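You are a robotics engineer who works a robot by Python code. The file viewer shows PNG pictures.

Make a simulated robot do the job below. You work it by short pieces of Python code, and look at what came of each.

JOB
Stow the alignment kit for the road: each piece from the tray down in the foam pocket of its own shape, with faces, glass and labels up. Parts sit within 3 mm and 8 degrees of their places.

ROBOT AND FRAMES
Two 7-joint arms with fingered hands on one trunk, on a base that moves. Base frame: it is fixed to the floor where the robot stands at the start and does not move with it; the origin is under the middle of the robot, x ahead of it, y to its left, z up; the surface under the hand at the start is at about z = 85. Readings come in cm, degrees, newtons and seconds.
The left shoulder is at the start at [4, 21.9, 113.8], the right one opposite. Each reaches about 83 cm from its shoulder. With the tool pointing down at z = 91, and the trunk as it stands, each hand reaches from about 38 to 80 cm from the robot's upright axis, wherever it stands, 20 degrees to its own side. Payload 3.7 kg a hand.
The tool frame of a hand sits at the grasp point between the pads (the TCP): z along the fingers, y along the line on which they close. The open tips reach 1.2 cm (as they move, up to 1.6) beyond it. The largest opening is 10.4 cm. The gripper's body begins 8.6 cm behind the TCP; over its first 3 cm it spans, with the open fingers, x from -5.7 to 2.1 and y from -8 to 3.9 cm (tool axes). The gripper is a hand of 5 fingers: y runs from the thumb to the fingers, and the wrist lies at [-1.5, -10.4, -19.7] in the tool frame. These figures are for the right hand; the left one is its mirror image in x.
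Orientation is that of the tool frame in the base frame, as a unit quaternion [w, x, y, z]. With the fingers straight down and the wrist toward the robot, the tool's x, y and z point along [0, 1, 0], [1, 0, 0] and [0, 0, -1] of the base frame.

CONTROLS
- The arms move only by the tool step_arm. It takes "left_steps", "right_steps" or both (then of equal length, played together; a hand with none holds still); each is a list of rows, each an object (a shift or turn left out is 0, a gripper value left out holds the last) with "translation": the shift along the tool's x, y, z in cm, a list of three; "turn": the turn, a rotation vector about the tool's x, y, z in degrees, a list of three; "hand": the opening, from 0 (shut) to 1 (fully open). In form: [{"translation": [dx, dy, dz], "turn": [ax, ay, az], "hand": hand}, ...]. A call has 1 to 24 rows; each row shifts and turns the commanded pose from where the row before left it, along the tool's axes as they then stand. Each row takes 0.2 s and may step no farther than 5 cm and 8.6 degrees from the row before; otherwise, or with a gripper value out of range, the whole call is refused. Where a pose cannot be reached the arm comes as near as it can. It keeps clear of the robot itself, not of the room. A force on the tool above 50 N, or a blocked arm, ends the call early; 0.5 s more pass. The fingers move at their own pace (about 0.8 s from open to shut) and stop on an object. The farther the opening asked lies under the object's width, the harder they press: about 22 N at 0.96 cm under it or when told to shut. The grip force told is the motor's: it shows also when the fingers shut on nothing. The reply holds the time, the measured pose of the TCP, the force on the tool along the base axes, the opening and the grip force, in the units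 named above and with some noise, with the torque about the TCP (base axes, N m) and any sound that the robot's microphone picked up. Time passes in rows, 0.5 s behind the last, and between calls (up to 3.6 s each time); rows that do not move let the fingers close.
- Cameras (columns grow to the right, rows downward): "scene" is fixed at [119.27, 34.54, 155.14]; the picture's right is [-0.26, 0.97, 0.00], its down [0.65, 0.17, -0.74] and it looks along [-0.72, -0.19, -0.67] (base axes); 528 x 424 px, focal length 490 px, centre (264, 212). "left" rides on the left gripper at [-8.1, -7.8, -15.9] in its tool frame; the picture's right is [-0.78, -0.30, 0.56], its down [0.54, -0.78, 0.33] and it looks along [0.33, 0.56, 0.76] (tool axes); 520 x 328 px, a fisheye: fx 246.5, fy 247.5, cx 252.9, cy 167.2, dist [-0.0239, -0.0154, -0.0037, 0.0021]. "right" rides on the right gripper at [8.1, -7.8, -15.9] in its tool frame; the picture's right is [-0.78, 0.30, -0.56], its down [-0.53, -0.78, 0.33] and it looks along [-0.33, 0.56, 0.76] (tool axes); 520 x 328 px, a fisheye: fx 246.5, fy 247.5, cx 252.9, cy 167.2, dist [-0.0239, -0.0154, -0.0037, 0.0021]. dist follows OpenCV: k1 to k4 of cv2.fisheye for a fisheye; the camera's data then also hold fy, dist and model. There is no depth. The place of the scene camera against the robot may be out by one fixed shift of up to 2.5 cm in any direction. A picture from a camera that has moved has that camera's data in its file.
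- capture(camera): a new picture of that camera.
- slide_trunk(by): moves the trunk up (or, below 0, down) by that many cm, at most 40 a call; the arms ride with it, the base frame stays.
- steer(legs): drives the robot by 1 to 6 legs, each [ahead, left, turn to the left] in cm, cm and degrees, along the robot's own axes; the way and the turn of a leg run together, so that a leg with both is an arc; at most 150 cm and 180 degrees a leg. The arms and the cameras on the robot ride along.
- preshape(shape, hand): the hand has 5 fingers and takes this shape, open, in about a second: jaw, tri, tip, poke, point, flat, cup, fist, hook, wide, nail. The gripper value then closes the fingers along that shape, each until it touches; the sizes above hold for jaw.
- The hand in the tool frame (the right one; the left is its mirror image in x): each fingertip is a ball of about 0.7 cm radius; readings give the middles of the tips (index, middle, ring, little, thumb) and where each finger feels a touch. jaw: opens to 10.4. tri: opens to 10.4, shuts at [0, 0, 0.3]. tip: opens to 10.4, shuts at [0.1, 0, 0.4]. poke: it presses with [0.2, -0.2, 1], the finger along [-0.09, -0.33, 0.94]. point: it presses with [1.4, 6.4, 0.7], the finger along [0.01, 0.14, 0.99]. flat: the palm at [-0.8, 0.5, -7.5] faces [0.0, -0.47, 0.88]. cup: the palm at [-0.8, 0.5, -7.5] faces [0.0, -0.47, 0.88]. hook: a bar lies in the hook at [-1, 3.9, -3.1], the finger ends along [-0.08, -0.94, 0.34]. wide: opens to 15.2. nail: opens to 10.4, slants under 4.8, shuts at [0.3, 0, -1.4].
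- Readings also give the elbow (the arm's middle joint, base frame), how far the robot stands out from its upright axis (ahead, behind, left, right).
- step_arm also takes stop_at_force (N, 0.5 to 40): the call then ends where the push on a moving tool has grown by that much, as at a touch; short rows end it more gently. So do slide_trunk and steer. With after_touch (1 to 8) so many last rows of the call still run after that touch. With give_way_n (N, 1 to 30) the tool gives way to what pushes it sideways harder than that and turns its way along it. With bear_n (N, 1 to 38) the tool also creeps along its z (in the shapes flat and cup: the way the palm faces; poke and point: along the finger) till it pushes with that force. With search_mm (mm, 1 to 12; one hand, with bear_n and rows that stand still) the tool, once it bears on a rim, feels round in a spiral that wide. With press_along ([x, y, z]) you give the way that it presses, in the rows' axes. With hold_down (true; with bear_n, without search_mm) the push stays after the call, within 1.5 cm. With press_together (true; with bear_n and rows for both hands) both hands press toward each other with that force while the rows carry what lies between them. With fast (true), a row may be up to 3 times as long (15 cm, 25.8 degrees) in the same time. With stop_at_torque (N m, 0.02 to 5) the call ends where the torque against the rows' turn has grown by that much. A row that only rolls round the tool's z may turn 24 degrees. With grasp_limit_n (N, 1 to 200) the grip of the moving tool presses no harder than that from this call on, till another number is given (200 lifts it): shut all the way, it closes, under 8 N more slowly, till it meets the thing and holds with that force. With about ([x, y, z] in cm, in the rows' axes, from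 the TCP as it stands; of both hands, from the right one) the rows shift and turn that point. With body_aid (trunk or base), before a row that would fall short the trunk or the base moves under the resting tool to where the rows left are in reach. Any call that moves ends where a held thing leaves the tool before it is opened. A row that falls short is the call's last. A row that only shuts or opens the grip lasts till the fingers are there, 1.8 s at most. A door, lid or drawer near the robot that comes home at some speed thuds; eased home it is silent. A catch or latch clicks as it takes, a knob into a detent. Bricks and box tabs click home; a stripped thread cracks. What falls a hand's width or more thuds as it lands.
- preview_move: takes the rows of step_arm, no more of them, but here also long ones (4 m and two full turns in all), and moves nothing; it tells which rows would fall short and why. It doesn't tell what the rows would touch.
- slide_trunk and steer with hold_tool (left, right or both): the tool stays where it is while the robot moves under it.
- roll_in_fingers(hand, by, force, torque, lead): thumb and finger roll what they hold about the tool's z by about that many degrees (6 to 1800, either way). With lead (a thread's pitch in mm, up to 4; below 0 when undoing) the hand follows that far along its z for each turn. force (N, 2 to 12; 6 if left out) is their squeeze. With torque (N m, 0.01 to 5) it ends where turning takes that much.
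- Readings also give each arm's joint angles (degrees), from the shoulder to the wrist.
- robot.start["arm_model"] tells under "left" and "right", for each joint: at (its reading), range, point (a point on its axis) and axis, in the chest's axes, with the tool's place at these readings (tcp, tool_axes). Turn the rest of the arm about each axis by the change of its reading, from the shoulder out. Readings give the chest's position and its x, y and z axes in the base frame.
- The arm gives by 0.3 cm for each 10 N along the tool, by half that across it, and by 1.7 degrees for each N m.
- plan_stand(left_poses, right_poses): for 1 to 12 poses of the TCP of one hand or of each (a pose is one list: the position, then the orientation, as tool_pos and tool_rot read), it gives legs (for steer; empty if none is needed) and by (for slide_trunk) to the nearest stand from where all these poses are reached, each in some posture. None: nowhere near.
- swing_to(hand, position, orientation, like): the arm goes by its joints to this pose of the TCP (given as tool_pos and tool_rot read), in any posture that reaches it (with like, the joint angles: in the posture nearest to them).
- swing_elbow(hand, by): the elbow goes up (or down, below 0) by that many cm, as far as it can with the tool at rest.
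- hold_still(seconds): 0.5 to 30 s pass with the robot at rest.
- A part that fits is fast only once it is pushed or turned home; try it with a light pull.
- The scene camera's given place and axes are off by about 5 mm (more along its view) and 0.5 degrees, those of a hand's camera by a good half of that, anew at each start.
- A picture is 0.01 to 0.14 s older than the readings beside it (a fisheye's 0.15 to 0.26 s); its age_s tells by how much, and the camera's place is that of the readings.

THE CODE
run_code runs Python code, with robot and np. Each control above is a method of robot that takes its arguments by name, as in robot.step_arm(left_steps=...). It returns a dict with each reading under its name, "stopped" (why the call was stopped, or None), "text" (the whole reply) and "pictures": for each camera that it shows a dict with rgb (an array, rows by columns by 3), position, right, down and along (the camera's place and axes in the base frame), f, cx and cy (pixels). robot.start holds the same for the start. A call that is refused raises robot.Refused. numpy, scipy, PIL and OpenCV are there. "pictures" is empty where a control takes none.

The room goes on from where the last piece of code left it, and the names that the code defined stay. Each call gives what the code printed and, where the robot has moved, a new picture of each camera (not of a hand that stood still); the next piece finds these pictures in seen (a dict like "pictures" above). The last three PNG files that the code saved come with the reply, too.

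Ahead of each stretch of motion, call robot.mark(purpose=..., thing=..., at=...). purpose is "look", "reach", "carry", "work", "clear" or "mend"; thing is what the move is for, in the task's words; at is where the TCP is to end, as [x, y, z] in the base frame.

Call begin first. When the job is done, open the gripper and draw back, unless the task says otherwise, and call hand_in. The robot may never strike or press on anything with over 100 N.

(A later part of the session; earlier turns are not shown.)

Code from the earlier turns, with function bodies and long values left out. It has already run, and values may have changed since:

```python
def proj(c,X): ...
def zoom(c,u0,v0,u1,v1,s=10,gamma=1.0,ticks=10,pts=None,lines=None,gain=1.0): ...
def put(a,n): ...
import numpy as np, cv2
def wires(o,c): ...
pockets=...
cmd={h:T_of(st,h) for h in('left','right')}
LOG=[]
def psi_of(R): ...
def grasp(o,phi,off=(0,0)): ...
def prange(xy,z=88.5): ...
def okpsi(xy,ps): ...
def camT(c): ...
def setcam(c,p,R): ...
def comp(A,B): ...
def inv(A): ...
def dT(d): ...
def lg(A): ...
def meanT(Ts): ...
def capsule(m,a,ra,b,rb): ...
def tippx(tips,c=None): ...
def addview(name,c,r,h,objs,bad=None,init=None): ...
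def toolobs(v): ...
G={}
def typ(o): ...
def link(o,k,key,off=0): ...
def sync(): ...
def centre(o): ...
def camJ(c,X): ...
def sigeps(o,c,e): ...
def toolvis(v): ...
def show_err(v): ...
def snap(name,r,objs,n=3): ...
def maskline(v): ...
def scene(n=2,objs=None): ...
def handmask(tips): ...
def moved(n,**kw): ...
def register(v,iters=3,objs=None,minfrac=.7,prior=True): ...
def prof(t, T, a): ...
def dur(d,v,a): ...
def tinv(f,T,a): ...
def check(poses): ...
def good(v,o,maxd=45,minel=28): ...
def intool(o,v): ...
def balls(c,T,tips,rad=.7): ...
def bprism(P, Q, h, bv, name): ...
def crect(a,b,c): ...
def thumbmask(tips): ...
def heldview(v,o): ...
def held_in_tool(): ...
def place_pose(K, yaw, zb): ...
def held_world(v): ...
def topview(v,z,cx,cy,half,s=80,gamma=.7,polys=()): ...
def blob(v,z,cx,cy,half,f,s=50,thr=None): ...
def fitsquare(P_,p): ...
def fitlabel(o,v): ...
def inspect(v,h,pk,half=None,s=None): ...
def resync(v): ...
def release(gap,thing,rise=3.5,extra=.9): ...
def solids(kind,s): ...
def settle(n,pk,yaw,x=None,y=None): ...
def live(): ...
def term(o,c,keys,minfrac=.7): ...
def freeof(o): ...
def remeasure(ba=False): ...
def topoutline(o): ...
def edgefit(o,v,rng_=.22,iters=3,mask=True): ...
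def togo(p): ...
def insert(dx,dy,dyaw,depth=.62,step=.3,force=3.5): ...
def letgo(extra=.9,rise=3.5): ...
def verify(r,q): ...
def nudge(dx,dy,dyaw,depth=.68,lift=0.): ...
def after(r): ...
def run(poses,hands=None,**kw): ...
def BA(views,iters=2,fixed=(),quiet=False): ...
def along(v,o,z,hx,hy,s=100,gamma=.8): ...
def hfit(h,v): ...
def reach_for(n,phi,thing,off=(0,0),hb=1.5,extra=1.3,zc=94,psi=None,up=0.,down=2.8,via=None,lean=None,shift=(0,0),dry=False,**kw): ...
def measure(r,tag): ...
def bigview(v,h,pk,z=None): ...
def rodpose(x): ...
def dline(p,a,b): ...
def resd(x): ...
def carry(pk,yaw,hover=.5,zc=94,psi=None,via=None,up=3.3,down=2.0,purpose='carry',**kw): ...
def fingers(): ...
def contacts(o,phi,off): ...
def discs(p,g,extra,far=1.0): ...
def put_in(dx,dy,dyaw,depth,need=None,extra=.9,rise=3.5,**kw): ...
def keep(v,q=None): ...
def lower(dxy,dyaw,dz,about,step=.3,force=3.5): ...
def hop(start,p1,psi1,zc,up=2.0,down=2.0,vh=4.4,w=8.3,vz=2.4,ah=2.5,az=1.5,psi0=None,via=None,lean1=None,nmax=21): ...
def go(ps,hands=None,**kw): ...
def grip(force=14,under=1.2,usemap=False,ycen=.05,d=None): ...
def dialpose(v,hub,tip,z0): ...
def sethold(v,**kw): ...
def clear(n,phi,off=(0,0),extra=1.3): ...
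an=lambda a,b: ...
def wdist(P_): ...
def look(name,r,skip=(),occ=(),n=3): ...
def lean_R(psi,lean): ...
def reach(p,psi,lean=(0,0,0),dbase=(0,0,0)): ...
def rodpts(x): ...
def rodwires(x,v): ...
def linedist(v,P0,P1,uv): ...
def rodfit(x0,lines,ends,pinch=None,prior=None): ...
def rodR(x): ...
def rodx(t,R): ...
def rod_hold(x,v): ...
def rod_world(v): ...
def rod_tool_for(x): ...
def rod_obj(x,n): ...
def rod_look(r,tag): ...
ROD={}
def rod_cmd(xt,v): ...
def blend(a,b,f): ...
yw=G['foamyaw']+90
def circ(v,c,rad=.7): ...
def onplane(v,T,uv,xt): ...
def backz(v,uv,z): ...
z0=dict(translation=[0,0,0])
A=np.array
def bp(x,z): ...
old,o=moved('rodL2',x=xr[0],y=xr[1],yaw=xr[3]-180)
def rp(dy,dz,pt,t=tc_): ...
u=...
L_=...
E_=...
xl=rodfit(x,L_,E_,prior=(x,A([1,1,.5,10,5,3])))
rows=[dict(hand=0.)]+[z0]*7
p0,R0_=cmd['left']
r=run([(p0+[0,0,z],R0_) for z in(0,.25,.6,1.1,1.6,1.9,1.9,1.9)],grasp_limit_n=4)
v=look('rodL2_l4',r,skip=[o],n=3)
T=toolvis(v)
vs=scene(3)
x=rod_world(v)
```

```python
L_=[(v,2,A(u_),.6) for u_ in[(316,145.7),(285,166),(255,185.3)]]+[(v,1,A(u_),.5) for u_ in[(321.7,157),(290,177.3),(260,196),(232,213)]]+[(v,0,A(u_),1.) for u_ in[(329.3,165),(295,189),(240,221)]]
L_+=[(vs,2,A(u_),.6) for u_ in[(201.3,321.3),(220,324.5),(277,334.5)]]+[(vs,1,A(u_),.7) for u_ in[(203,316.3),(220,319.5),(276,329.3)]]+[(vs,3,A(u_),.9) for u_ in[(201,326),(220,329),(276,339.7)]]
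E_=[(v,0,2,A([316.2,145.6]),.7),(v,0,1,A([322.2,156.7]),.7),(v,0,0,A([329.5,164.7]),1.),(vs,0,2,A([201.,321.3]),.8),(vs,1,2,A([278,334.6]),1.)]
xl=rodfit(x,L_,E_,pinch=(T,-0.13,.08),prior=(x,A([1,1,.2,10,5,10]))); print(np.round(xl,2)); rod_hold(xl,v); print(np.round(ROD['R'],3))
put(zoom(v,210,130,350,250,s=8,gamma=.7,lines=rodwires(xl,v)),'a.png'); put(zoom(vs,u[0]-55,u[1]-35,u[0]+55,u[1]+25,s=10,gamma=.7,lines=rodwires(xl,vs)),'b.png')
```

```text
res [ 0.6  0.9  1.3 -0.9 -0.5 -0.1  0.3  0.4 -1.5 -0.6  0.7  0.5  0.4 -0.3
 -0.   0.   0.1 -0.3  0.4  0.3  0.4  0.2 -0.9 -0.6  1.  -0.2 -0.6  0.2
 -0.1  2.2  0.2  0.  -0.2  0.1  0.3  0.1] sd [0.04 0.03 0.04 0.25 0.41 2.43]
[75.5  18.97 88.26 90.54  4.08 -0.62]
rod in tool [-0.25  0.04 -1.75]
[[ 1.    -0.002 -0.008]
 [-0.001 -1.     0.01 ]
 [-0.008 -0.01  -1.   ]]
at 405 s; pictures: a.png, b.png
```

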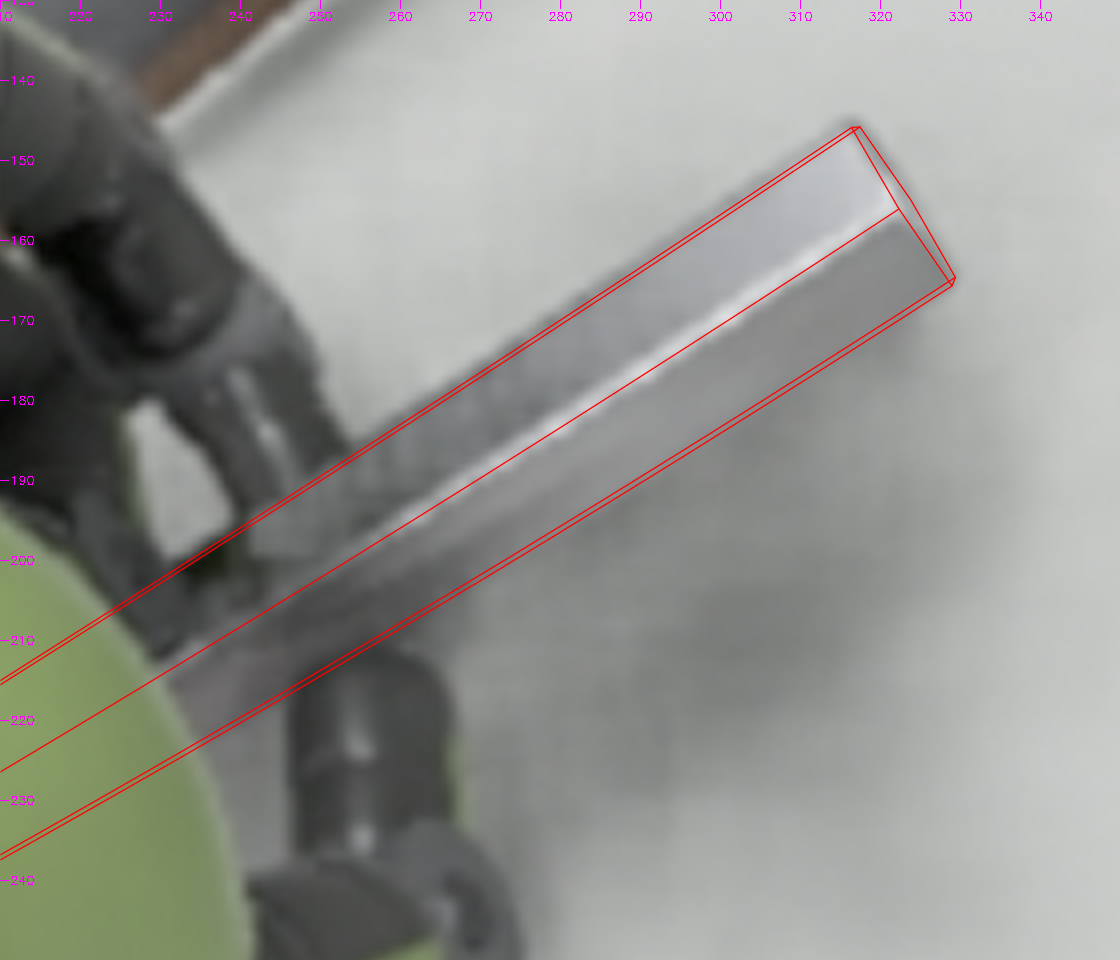

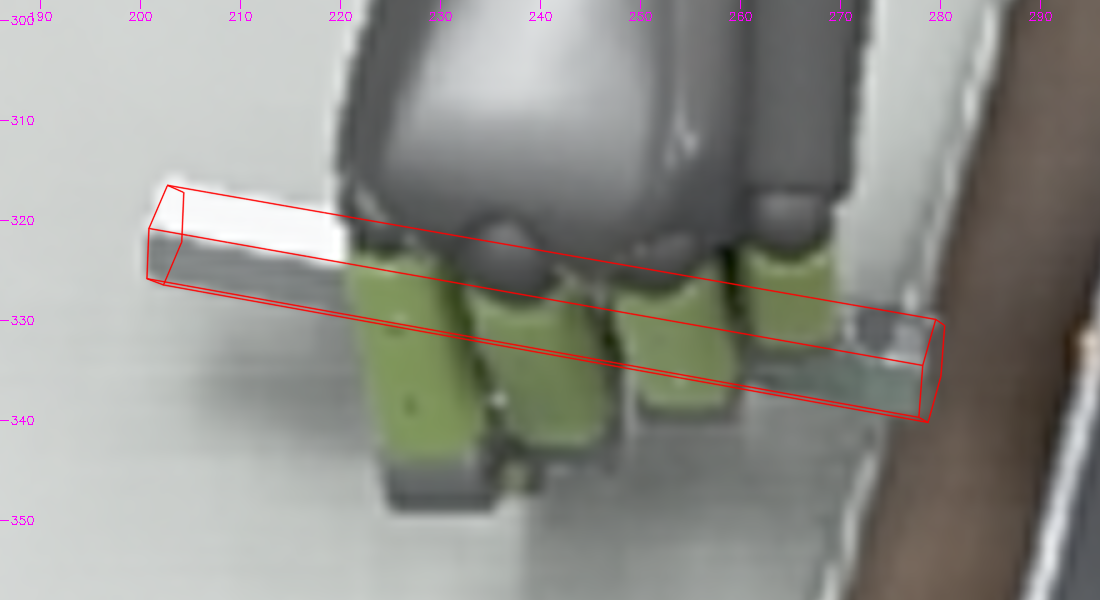

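```python
ROD['t']=np.array([-0.25,0.0,-1.75])
ln=(2,5.6,0); ps=.5
for _ in range(3):
    xh=rodx(np.zeros(3),lean_R(ps,ln)@ROD['R']); ps+=yw-xh[3]
Rh=lean_R(ps,ln); xh=rodx(np.zeros(3),Rh@ROD['R']); print('psi',ps,'rod attitude',np.round(xh,1))
K=pockets['rodL_f']['p']; zc_=G['ZF']+0.65-rodpts(xh)[...,2].min()
OFF=np.array([0.05,0.15,-0.1])
ph=np.array([K['x'],K['y']+.3,zc_])-Rh@ROD['t']; print(np.round(ph,2))
PC=hop(cmd['left'],ph-OFF,ps+.2,zc=89.7,up=1.8,down=.9,vh=3.3,vz=1.2,ah=3.5,lean1=ln,nmax=22,via=(-.8,0)); print(len(PC)); print(np.round([p for p,R in PC],1))
ok=check(PC)
```

```text
psi 0.5017406285993218 rod attitude [ 0.   0.   0.  90.5  6.   2.5]
[77.12 60.1  88.28]
21
[[75.4 19.1 87. ]
 [75.4 19.1 88.1]
 [75.4 19.3 89.2]
 [75.4 20.4 89.7]
 [75.3 22.2 89.7]
 [75.3 24.9 89.7]
 [75.2 27.9 89.7]
 [75.2 30.9 89.7]
 [75.3 34.  89.7]
 [75.3 37.  89.7]
 [75.5 40.  89.7]
 [75.6 43.  89.7]
 [75.8 46.  89.7]
 [76.  49.  89.7]
 [76.2 52.  89.7]
 [76.5 55.  89.7]
 [76.8 57.4 89.7]
 [77.  59.1 89.7]
 [77.1 59.9 89.6]
 [77.1 59.9 88.8]
 [77.1 59.9 88.4]]
at 405 s; pictures: scene
```

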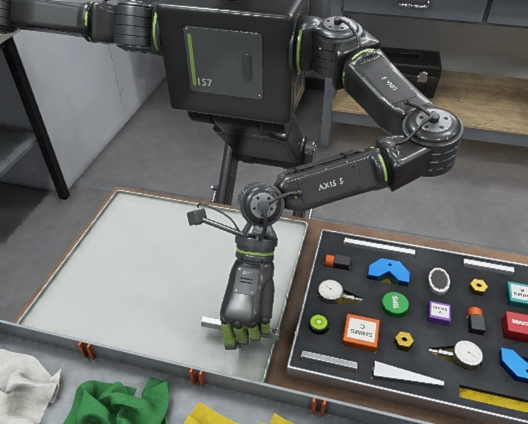

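```python
r=go(PC+[PC[-1]]*3)
if not r['stopped']:
    v,x=rod_look(r,'_hov'); T=toolvis(v); vs=scene(3)
    pw=wires(pockets['rodL_f'],v) if True else []
```

```text
t=410.6  pos [77.46 60.1  87.89] psi 0.6 err [ 0.39  0.15 -0.49] F [0.01, -0.25, -2.37] M [0.04, -0.02, 0.04] gap 0.96 grip 3.9 q [80, 61, -84, 48, 93, -49, -17]
    tips [[-0.41, 1.04, -1.42], [0.86, -0.28, -5.55], [-0.26, -1.54, -1.47]] touch [[-0.38, 0.57, -1.55], None, None, None, [-0.27, -0.87, -1.78]]
reg rodL2_hov 3 eps rms 0.15 last 0.041 pres [ 1.7 -0.3 -1.2  0.   1.1  0.4]
vis-cmd [ 0.27  0.35 -0.29] [-0.12 -0.16 -0.22]  read-vis [ 0.03 -0.16 -0.13] [-0.07  0.01  0.03]
rod [77.4  59.88 89.81 90.47  5.92  2.39] | rel pocket [0.21 0.5 ] lowest rel foam [0.48 1.81] low end y gap 0.52
at 411 s; pictures: scene, left
```

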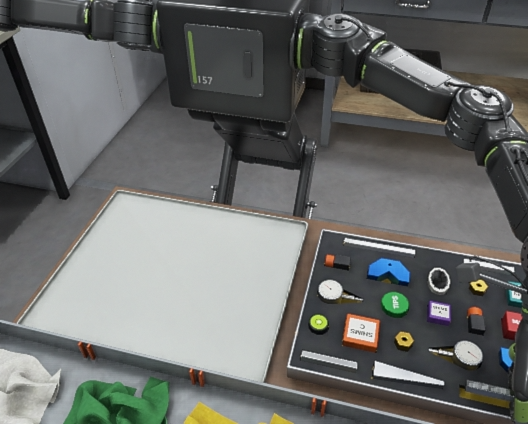

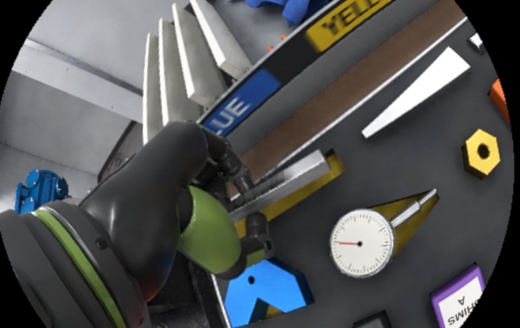

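```python
def pkline(v,z=0):
    K=pockets['rodL_f']['p']; c,s=np.cos(np.radians(K['yaw'])),np.sin(np.radians(K['yaw']))
    P=np.array([[a*K['a']/2,b*K['b']/2] for a,b in[(-1,-1),(1,-1),(1,1),(-1,1),(-1,-1)]])@np.array([[c,s],[-s,c]])+[K['x'],K['y']]
    P=np.concatenate([np.linspace(a,b,12) for a,b in zip(P[:-1],P[1:])]); return (proj(v,np.c_[P,np.full(len(P),G['ZF']+z)]),(0,255,0) if z==0 else (0,160,255))
put(zoom(v,215,135,360,250,s=8,gamma=.6,lines=rodwires(x,v)+[pkline(v),pkline(v,-.78)]),'a.png')
put(zoom(vs,445,370,528,420,s=13,gamma=.6,lines=rodwires(x,vs)+[pkline(vs)]),'b.png')
put(zoom(v,215,135,360,250,s=8,gamma=.6),'c.png'); print(v['used'])
```

```text
['in_shimA', 'in_nut2', 'in_V2']
at 411 s; pictures: a.png, b.png, c.png
```

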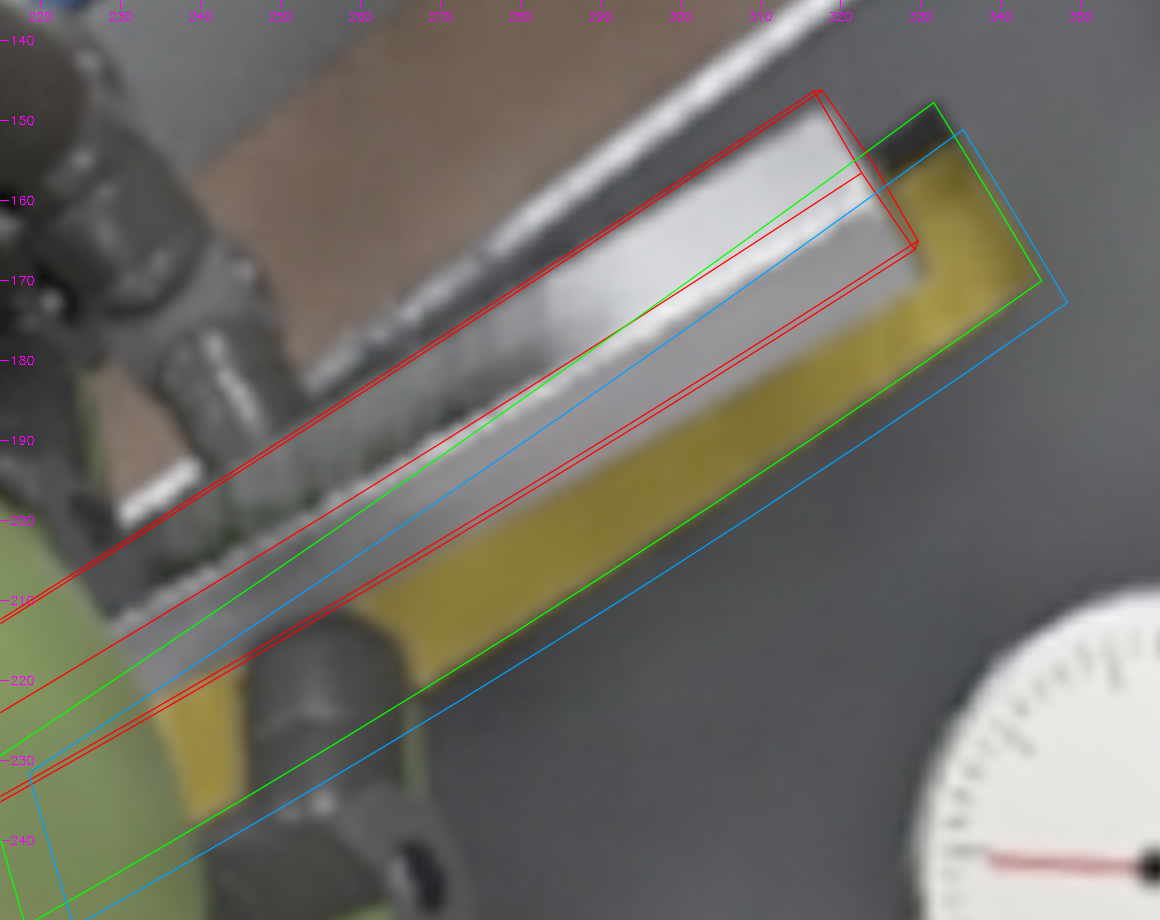

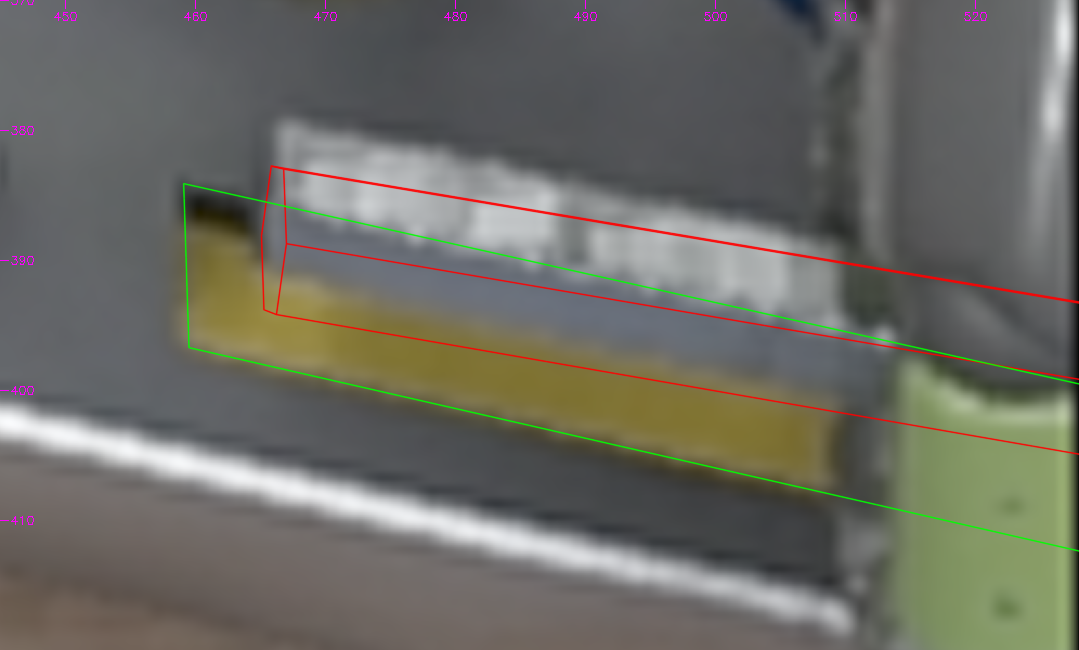

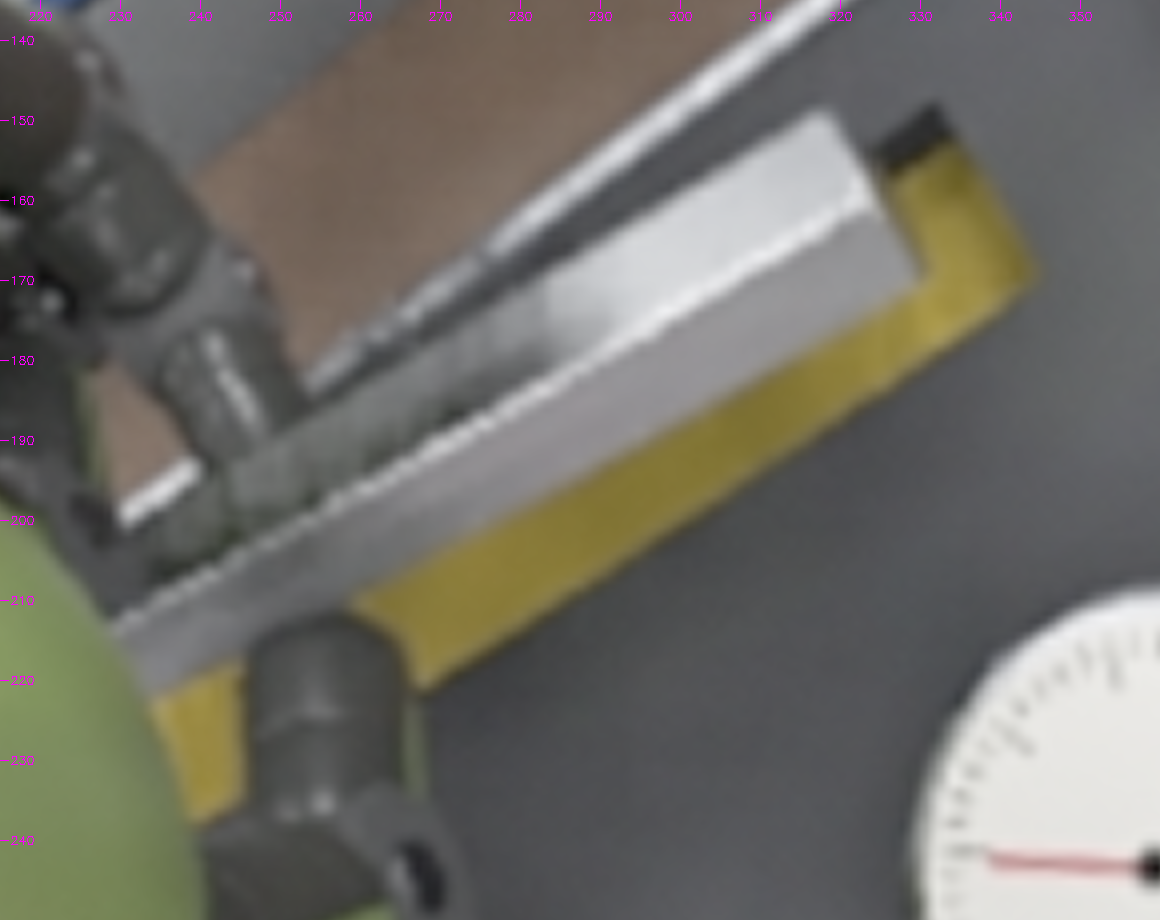

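```python
sc=A([0,-.65])
L_=[(v,2,A(u_),.6) for u_ in[(318,148.7),(290,166.3),(256,186.7)]]+[(v,1,A(u_),.5) for u_ in[(324,160),(290,179.5),(260,196.1),(230,213.3)]]+[(v,0,A(u_),.7) for u_ in[(331.3,169.5),(300,187.8),(262,208.7),(235,222.7)]]
L_+=[(vs,1,A(u_)+sc,.6) for u_ in[(466.7,379.4),(488,383.8),(508,388.3)]]+[(vs,2,A(u_)+sc,.6) for u_ in[(467,386),(488,390.2),(512.5,395.7)]]+[(vs,3,A(u_)+sc,.6) for u_ in[(466,391),(488,395.1),(508,399.7)]]
E_=[(v,0,2,A([318.2,148.7]),.7),(v,0,1,A([324.3,160]),.7),(v,0,0,A([331.4,169.4]),.8),(vs,0,1,A([466.4,379.3])+sc,.8),(vs,0,2,A([466.8,386])+sc,1.)]
xl=rodfit(x,L_,E_,pinch=(T,-0.05,.12),prior=(x,A([1,1,.2,10,5,10]))); print(np.round(xl,2)); rod_hold(xl,v); print(np.round(ROD['R'],3))
V_=rodpts(xl); print('ends lowest over foam',np.round(V_[...,2].min(1)-G['ZF'],2),'ends xy rel pocket',np.round(V_.mean(1)[:,:2]-[K['x'],K['y']],2),'gap low end',V_[0,4:,1].min()-(K['y']-K['a']/2))
put(zoom(v,215,135,360,250,s=8,gamma=.6,lines=rodwires(xl,v)+[pkline(v)]),'a.png')
put(zoom(vs,445,370,528,420,s=13,gamma=.6,lines=rodwires(xl,vs)+[pkline(vs)]),'b.png')
```

```text
res [ 0.8 -0.1 -0.4 -0.7  0.1  1.   0.1  0.1 -0.3 -0.4 -0.1 -0.4 -0.6 -0.3
  0.8  0.2  0.5  0.4 -0.8 -0.5  0.9  0.1 -0.2 -0.8 -0.7  0.5  0.7  0.5
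 -0.1 -0.6 -0.7 -0.1 -0.1  1.3 -0.3 -0.1  0.3] sd [0.04 0.03 0.05 0.34 0.68 2.27]
[77.28 59.79 90.07 87.57  5.24  5.55]
rod in tool [-0.31 -0.13 -2.01]
[[ 0.999  0.049 -0.001]
 [ 0.049 -0.997  0.06 ]
 [ 0.002 -0.06  -0.998]]
ends lowest over foam [0.79 1.97] ends xy rel pocket [[-0.18 -6.03]
 [ 0.36  6.86]] gap low end 0.5765317455689001
at 411 s; pictures: a.png, b.png
```

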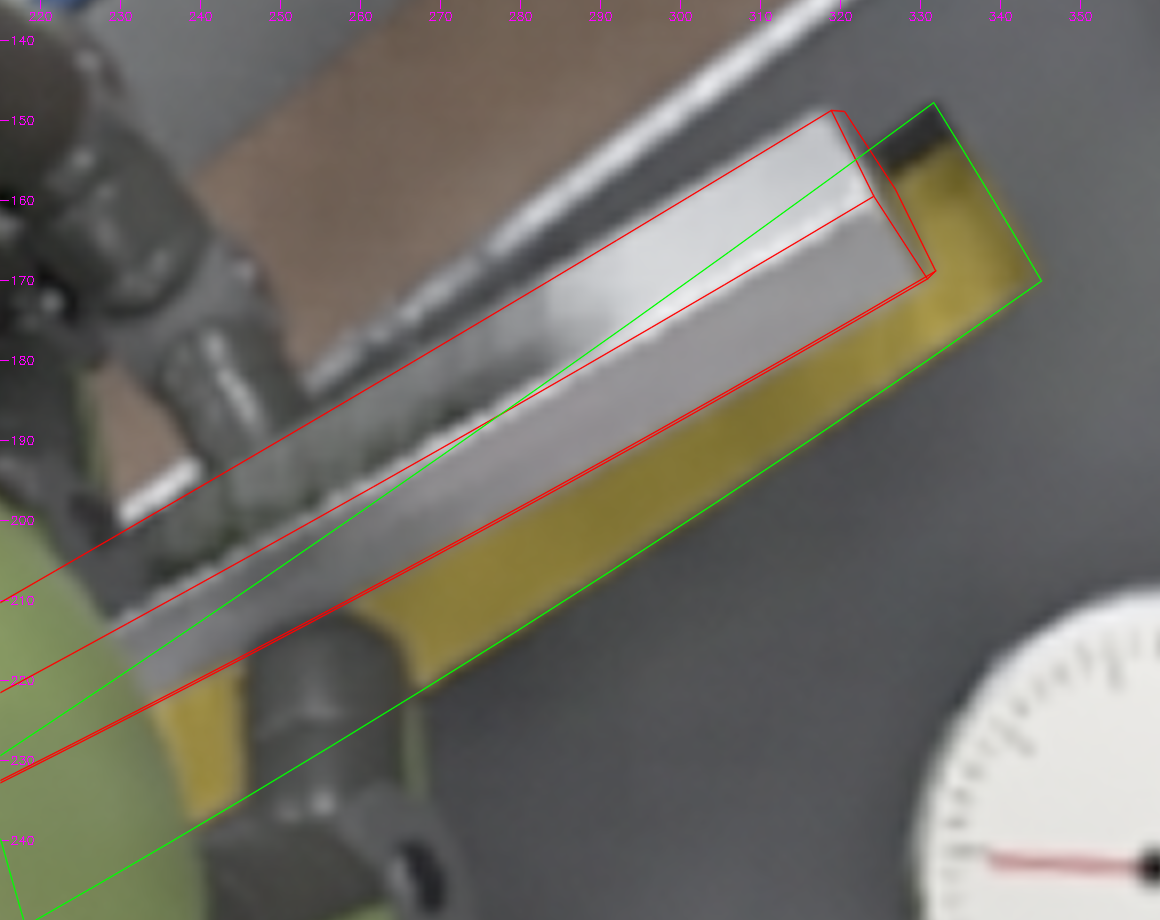

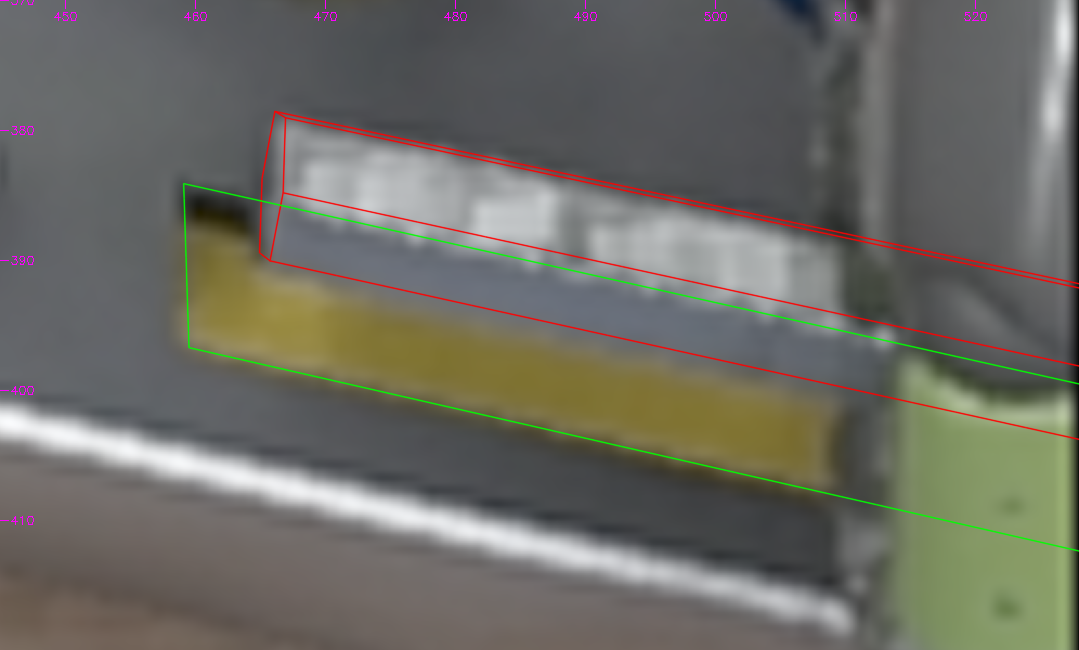

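```python
ROD['t'][2]=-1.96
xt=[K['x'],K['y']+.1,G['ZF']+1.46,yw,8.3,5.5]
tgt=rod_cmd(xt,v); st_=cmd['left']; print(np.round(tgt[0]-st_[0],2),psi_of(tgt[1]))
P_=[]
for f,g in[(.3,.05),(.65,.25),(.92,.5),(1,.75),(1,.92),(1,1),(1,1),(1,1)]:
    p,R=blend(st_,tgt,f); p[2]=st_[0][2]+g*(tgt[0][2]-st_[0][2]); P_.append((p,R))
r=run(P_,stop_at_force=2)
v,x=rod_look(r,'_dip'); T=toolvis(v); vs=scene(3)
put(zoom(v,215,135,360,290,s=7,gamma=.6,lines=rodwires(x,v)+[pkline(v)]),'a.png')
put(zoom(vs,445,370,528,420,s=13,gamma=.6,lines=rodwires(x,vs)+[pkline(vs)]),'b.png')
put(zoom(v,215,135,360,250,s=8,gamma=.6),'c.png'); print(v['used'])
```

```text
[-0.11 -0.22 -0.63] 3.7998920163797227
t=412.4  pos [77.24 59.88 87.6 ] psi 3.8 err [ 0.28  0.15 -0.14] F [0.06, 0.3, -2.37] M [0.02, -0.01, -0.01] gap 0.96 grip 4.1 q [81, 63, -87, 54, 85, -47, -6]
    tips [[-0.41, 1.04, -1.42], [0.86, -0.28, -5.55], [-0.26, -1.54, -1.47]] touch [[-0.43, 0.6, -1.63], None, None, None, [-0.28, -0.91, -1.82]]
reg rodL2_dip 2 eps rms 0.03 last 0.004 pres [ 0.1 -1.2 -0.6  0.1 -0.1 -0.2]
vis-cmd [ 0.15  0.13 -0.2 ] [-0.19  0.03 -0.03]  read-vis [ 0.1   0.01 -0.06] [ 0.01 -0.01 -0.03]
rod [77.08 59.26 89.44 90.64  8.23  5.69] | rel pocket [-0.11 -0.12] lowest rel foam [-0.17  1.69] low end y gap -0.10
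['in_nut2', 'in_V2']
at 412 s; pictures: scene, left, a.png, b.png, c.png
```

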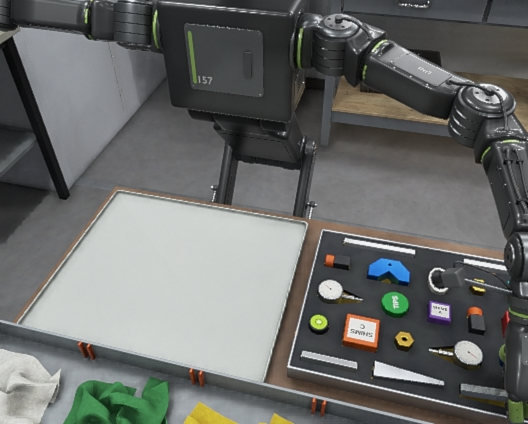

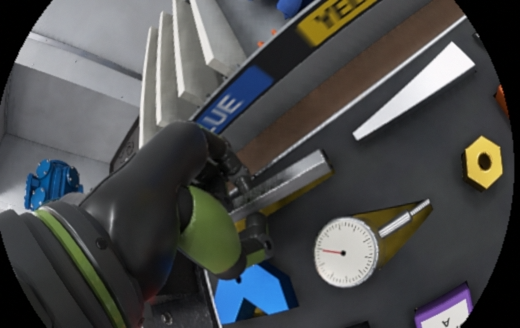

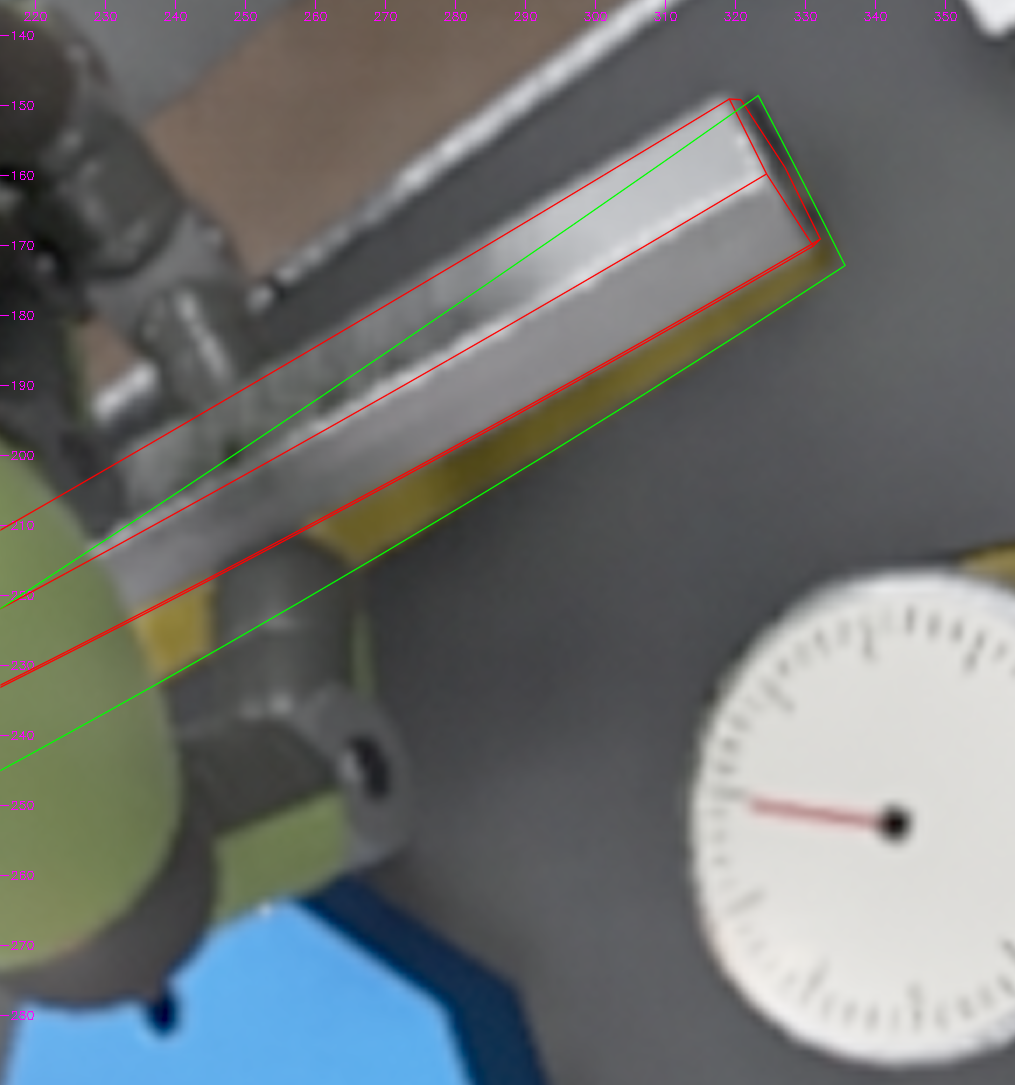

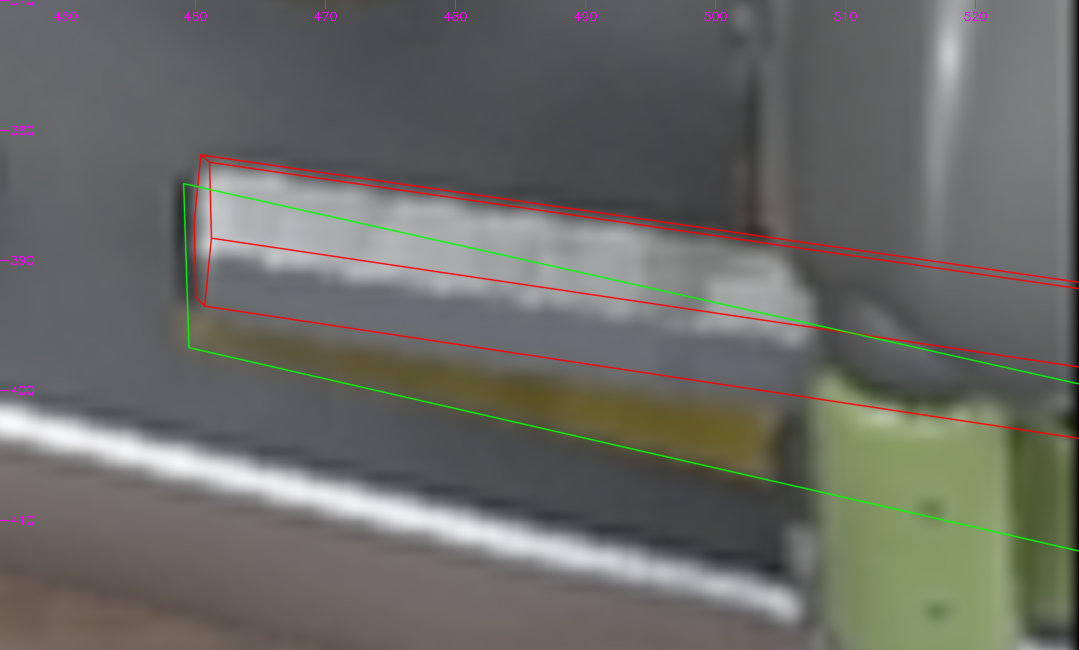

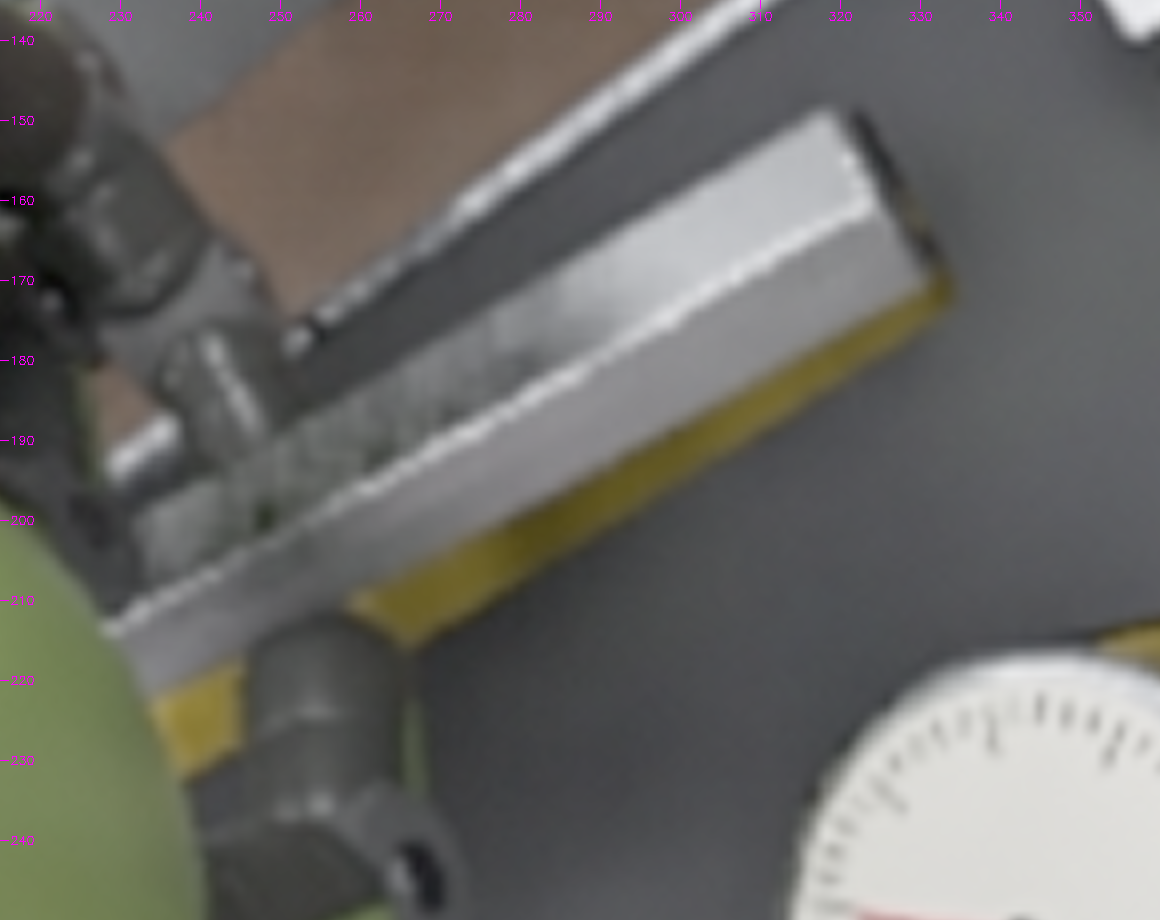

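```python
p0,R0_=cmd['left']
r=run([(p0+np.array(q),R0_) for q in([.03,0,-.09],[.07,-.04,-.18],[.07,-.11,-.2],[.07,-.16,-.2],[.07,-.16,-.2],[.07,-.16,-.2])],stop_at_force=2)
v,x=rod_look(r,'_wall'); vs=scene(2)
put(zoom(v,215,135,360,290,s=7,gamma=.6,lines=rodwires(x,v)+[pkline(v)]),'a.png')
put(zoom(vs,445,370,528,420,s=13,gamma=.6,lines=rodwires(x,vs)+[pkline(vs)]),'b.png')
```

```text
t=413.8 STOP stopped in row 5 (left hand): the force on the tool changed by as much pos [77.16 59.79 87.45] psi 3.8 err [ 0.13  0.22 -0.09] F [0.1, 0.0, -1.0] M [0.02, -0.04, 0.02] gap 0.97 grip 4.1 q [81, 62, -87, 54, 85, -47, -6]
    tips [[-0.41, 1.04, -1.42], [0.86, -0.28, -5.55], [-0.26, -1.54, -1.47]] touch [[-0.46, 0.67, -1.41], None, None, None, [-0.24, -0.89, -1.85]]
reg rodL2_wall 2 eps rms 0.01 last 0.005 pres [-0.3  0.1  0.3 -0.  -0.  -0.2]
vis-cmd [ 0.12  0.22 -0.09] [-0.17  0.12 -0.06]  read-vis [-0.01  0.02  0.02] [ 0.    0.   -0.03]
rod [77.12 59.19 89.35 90.6   8.25  5.79] | rel pocket [-0.07 -0.19] lowest rel foam [-0.26  1.6 ] low end y gap -0.17
at 414 s; pictures: scene, a.png, b.png
```

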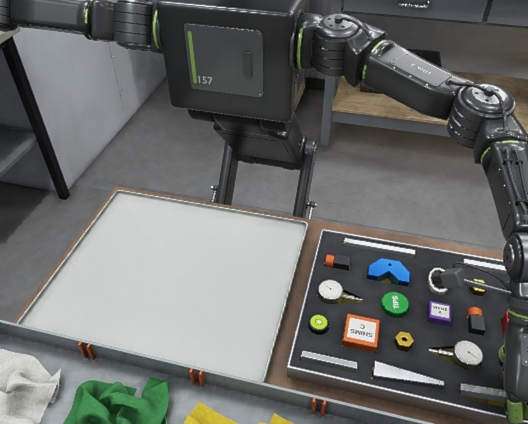

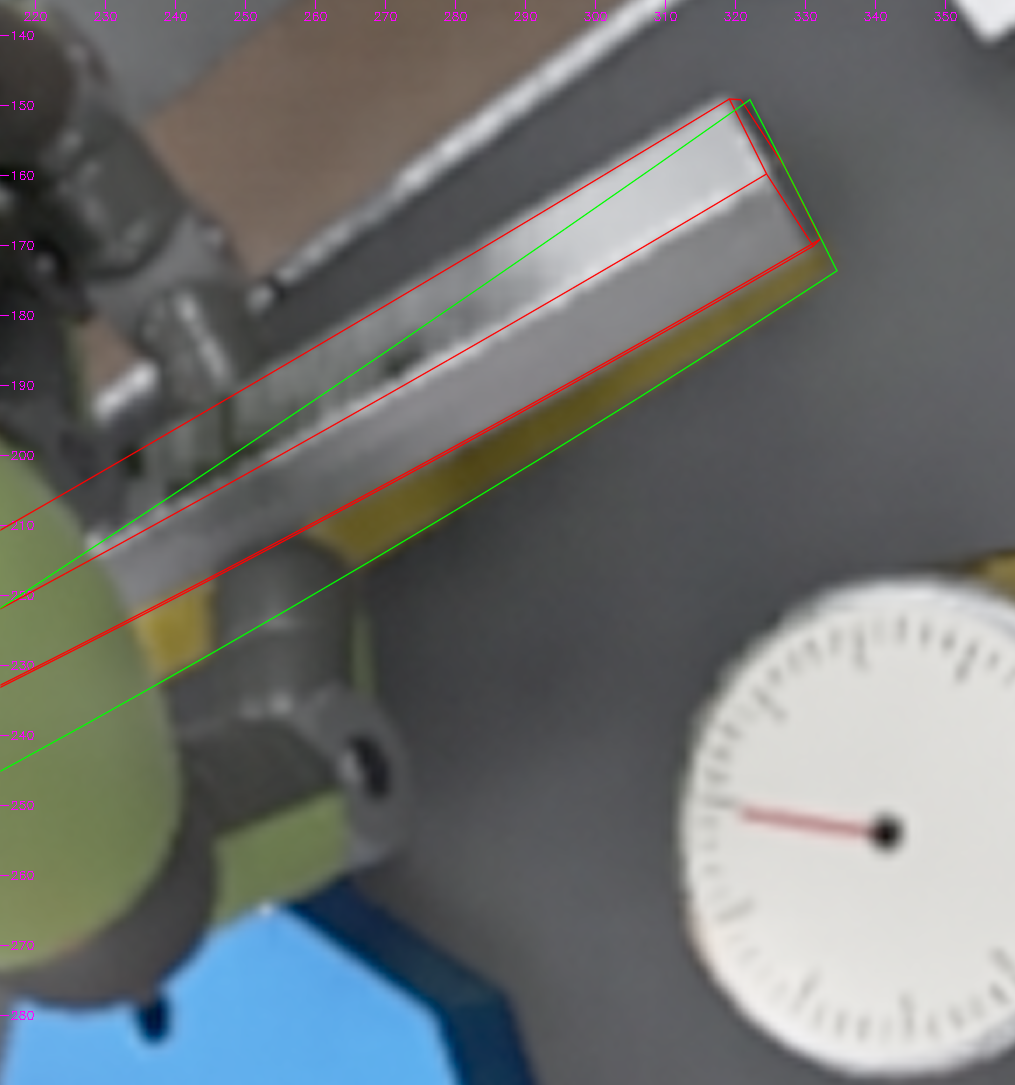

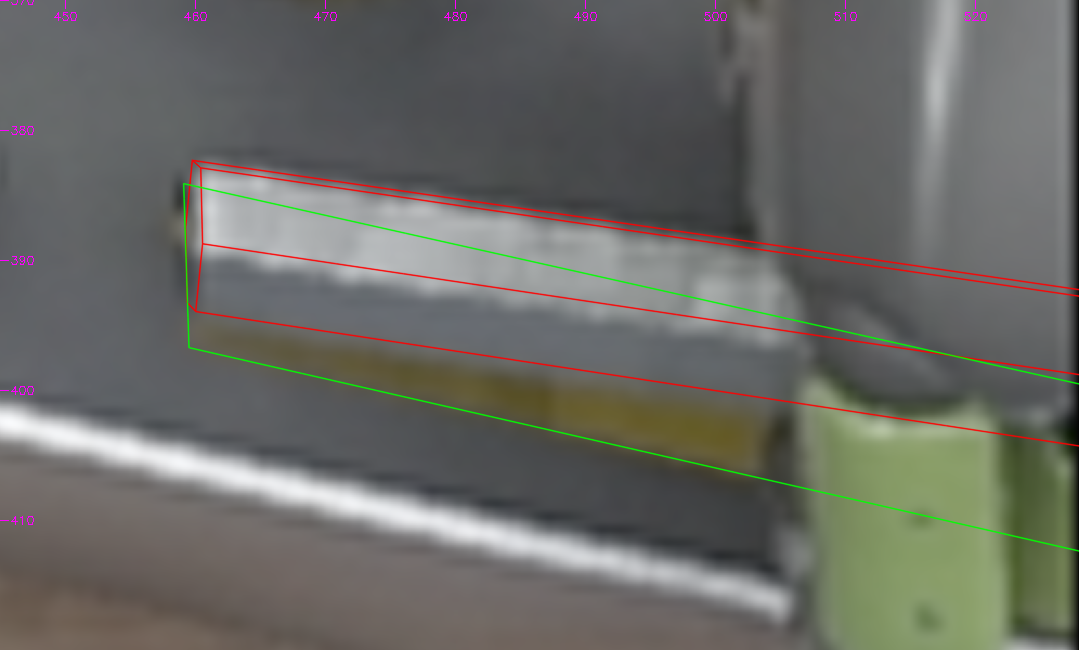

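```python
p0,R0_=cmd['left']
robot.mark(purpose='clear',thing='long rod',at=[77.2,59.8,92.0])
P_=[(p0+[0,0,z],R0_) for z in(.06,.15,.5,1.5,3,4.2,4.6,4.6,4.6)]
r=run(P_,[2.1/10.4]*len(P_))
q=settle('rodL2','rodL_f',yw)
v=look('in_rodL24',r,skip=[q],occ=[q]); register(v,4); show_err(v); vs=scene(3)
xf=np.array([K['x'],K['y'],G['ZF']-G['dep']+.76,yw,0,0])
put(zoom(v,215,150,380,300,s=7,gamma=.6,lines=rodwires(xf,v)+[pkline(v)]),'a.png')
put(zoom(vs,445,370,528,420,s=13,gamma=.6,lines=rodwires(xf,vs)+[pkline(vs)]),'b.png')
put(zoom(v,215,150,380,300,s=7,gamma=.6),'c.png')
```

```text
t=416.4  pos [77.22 59.87 92.06] psi 3.8 err [ 0.19  0.3  -0.08] F [0.03, 0.1, 0.05] M [0.01, -0.02, -0.01] gap 2.05 grip 0.0 q [86, 63, -85, 54, 83, -54, -6]
reg in_rodL24 3 eps rms 0.13 last 0.002 pres [ 0.4  0.3 -0.2 -0.2  0.2 -0.3]
vis-cmd [ 0.25  0.28 -0.05] [-0.12  0.1  -0.01]  read-vis [-0.02 -0.03 -0.03] [-0.02  0.02 -0.03]
at 416 s; pictures: scene, left, a.png, b.png, c.png
```

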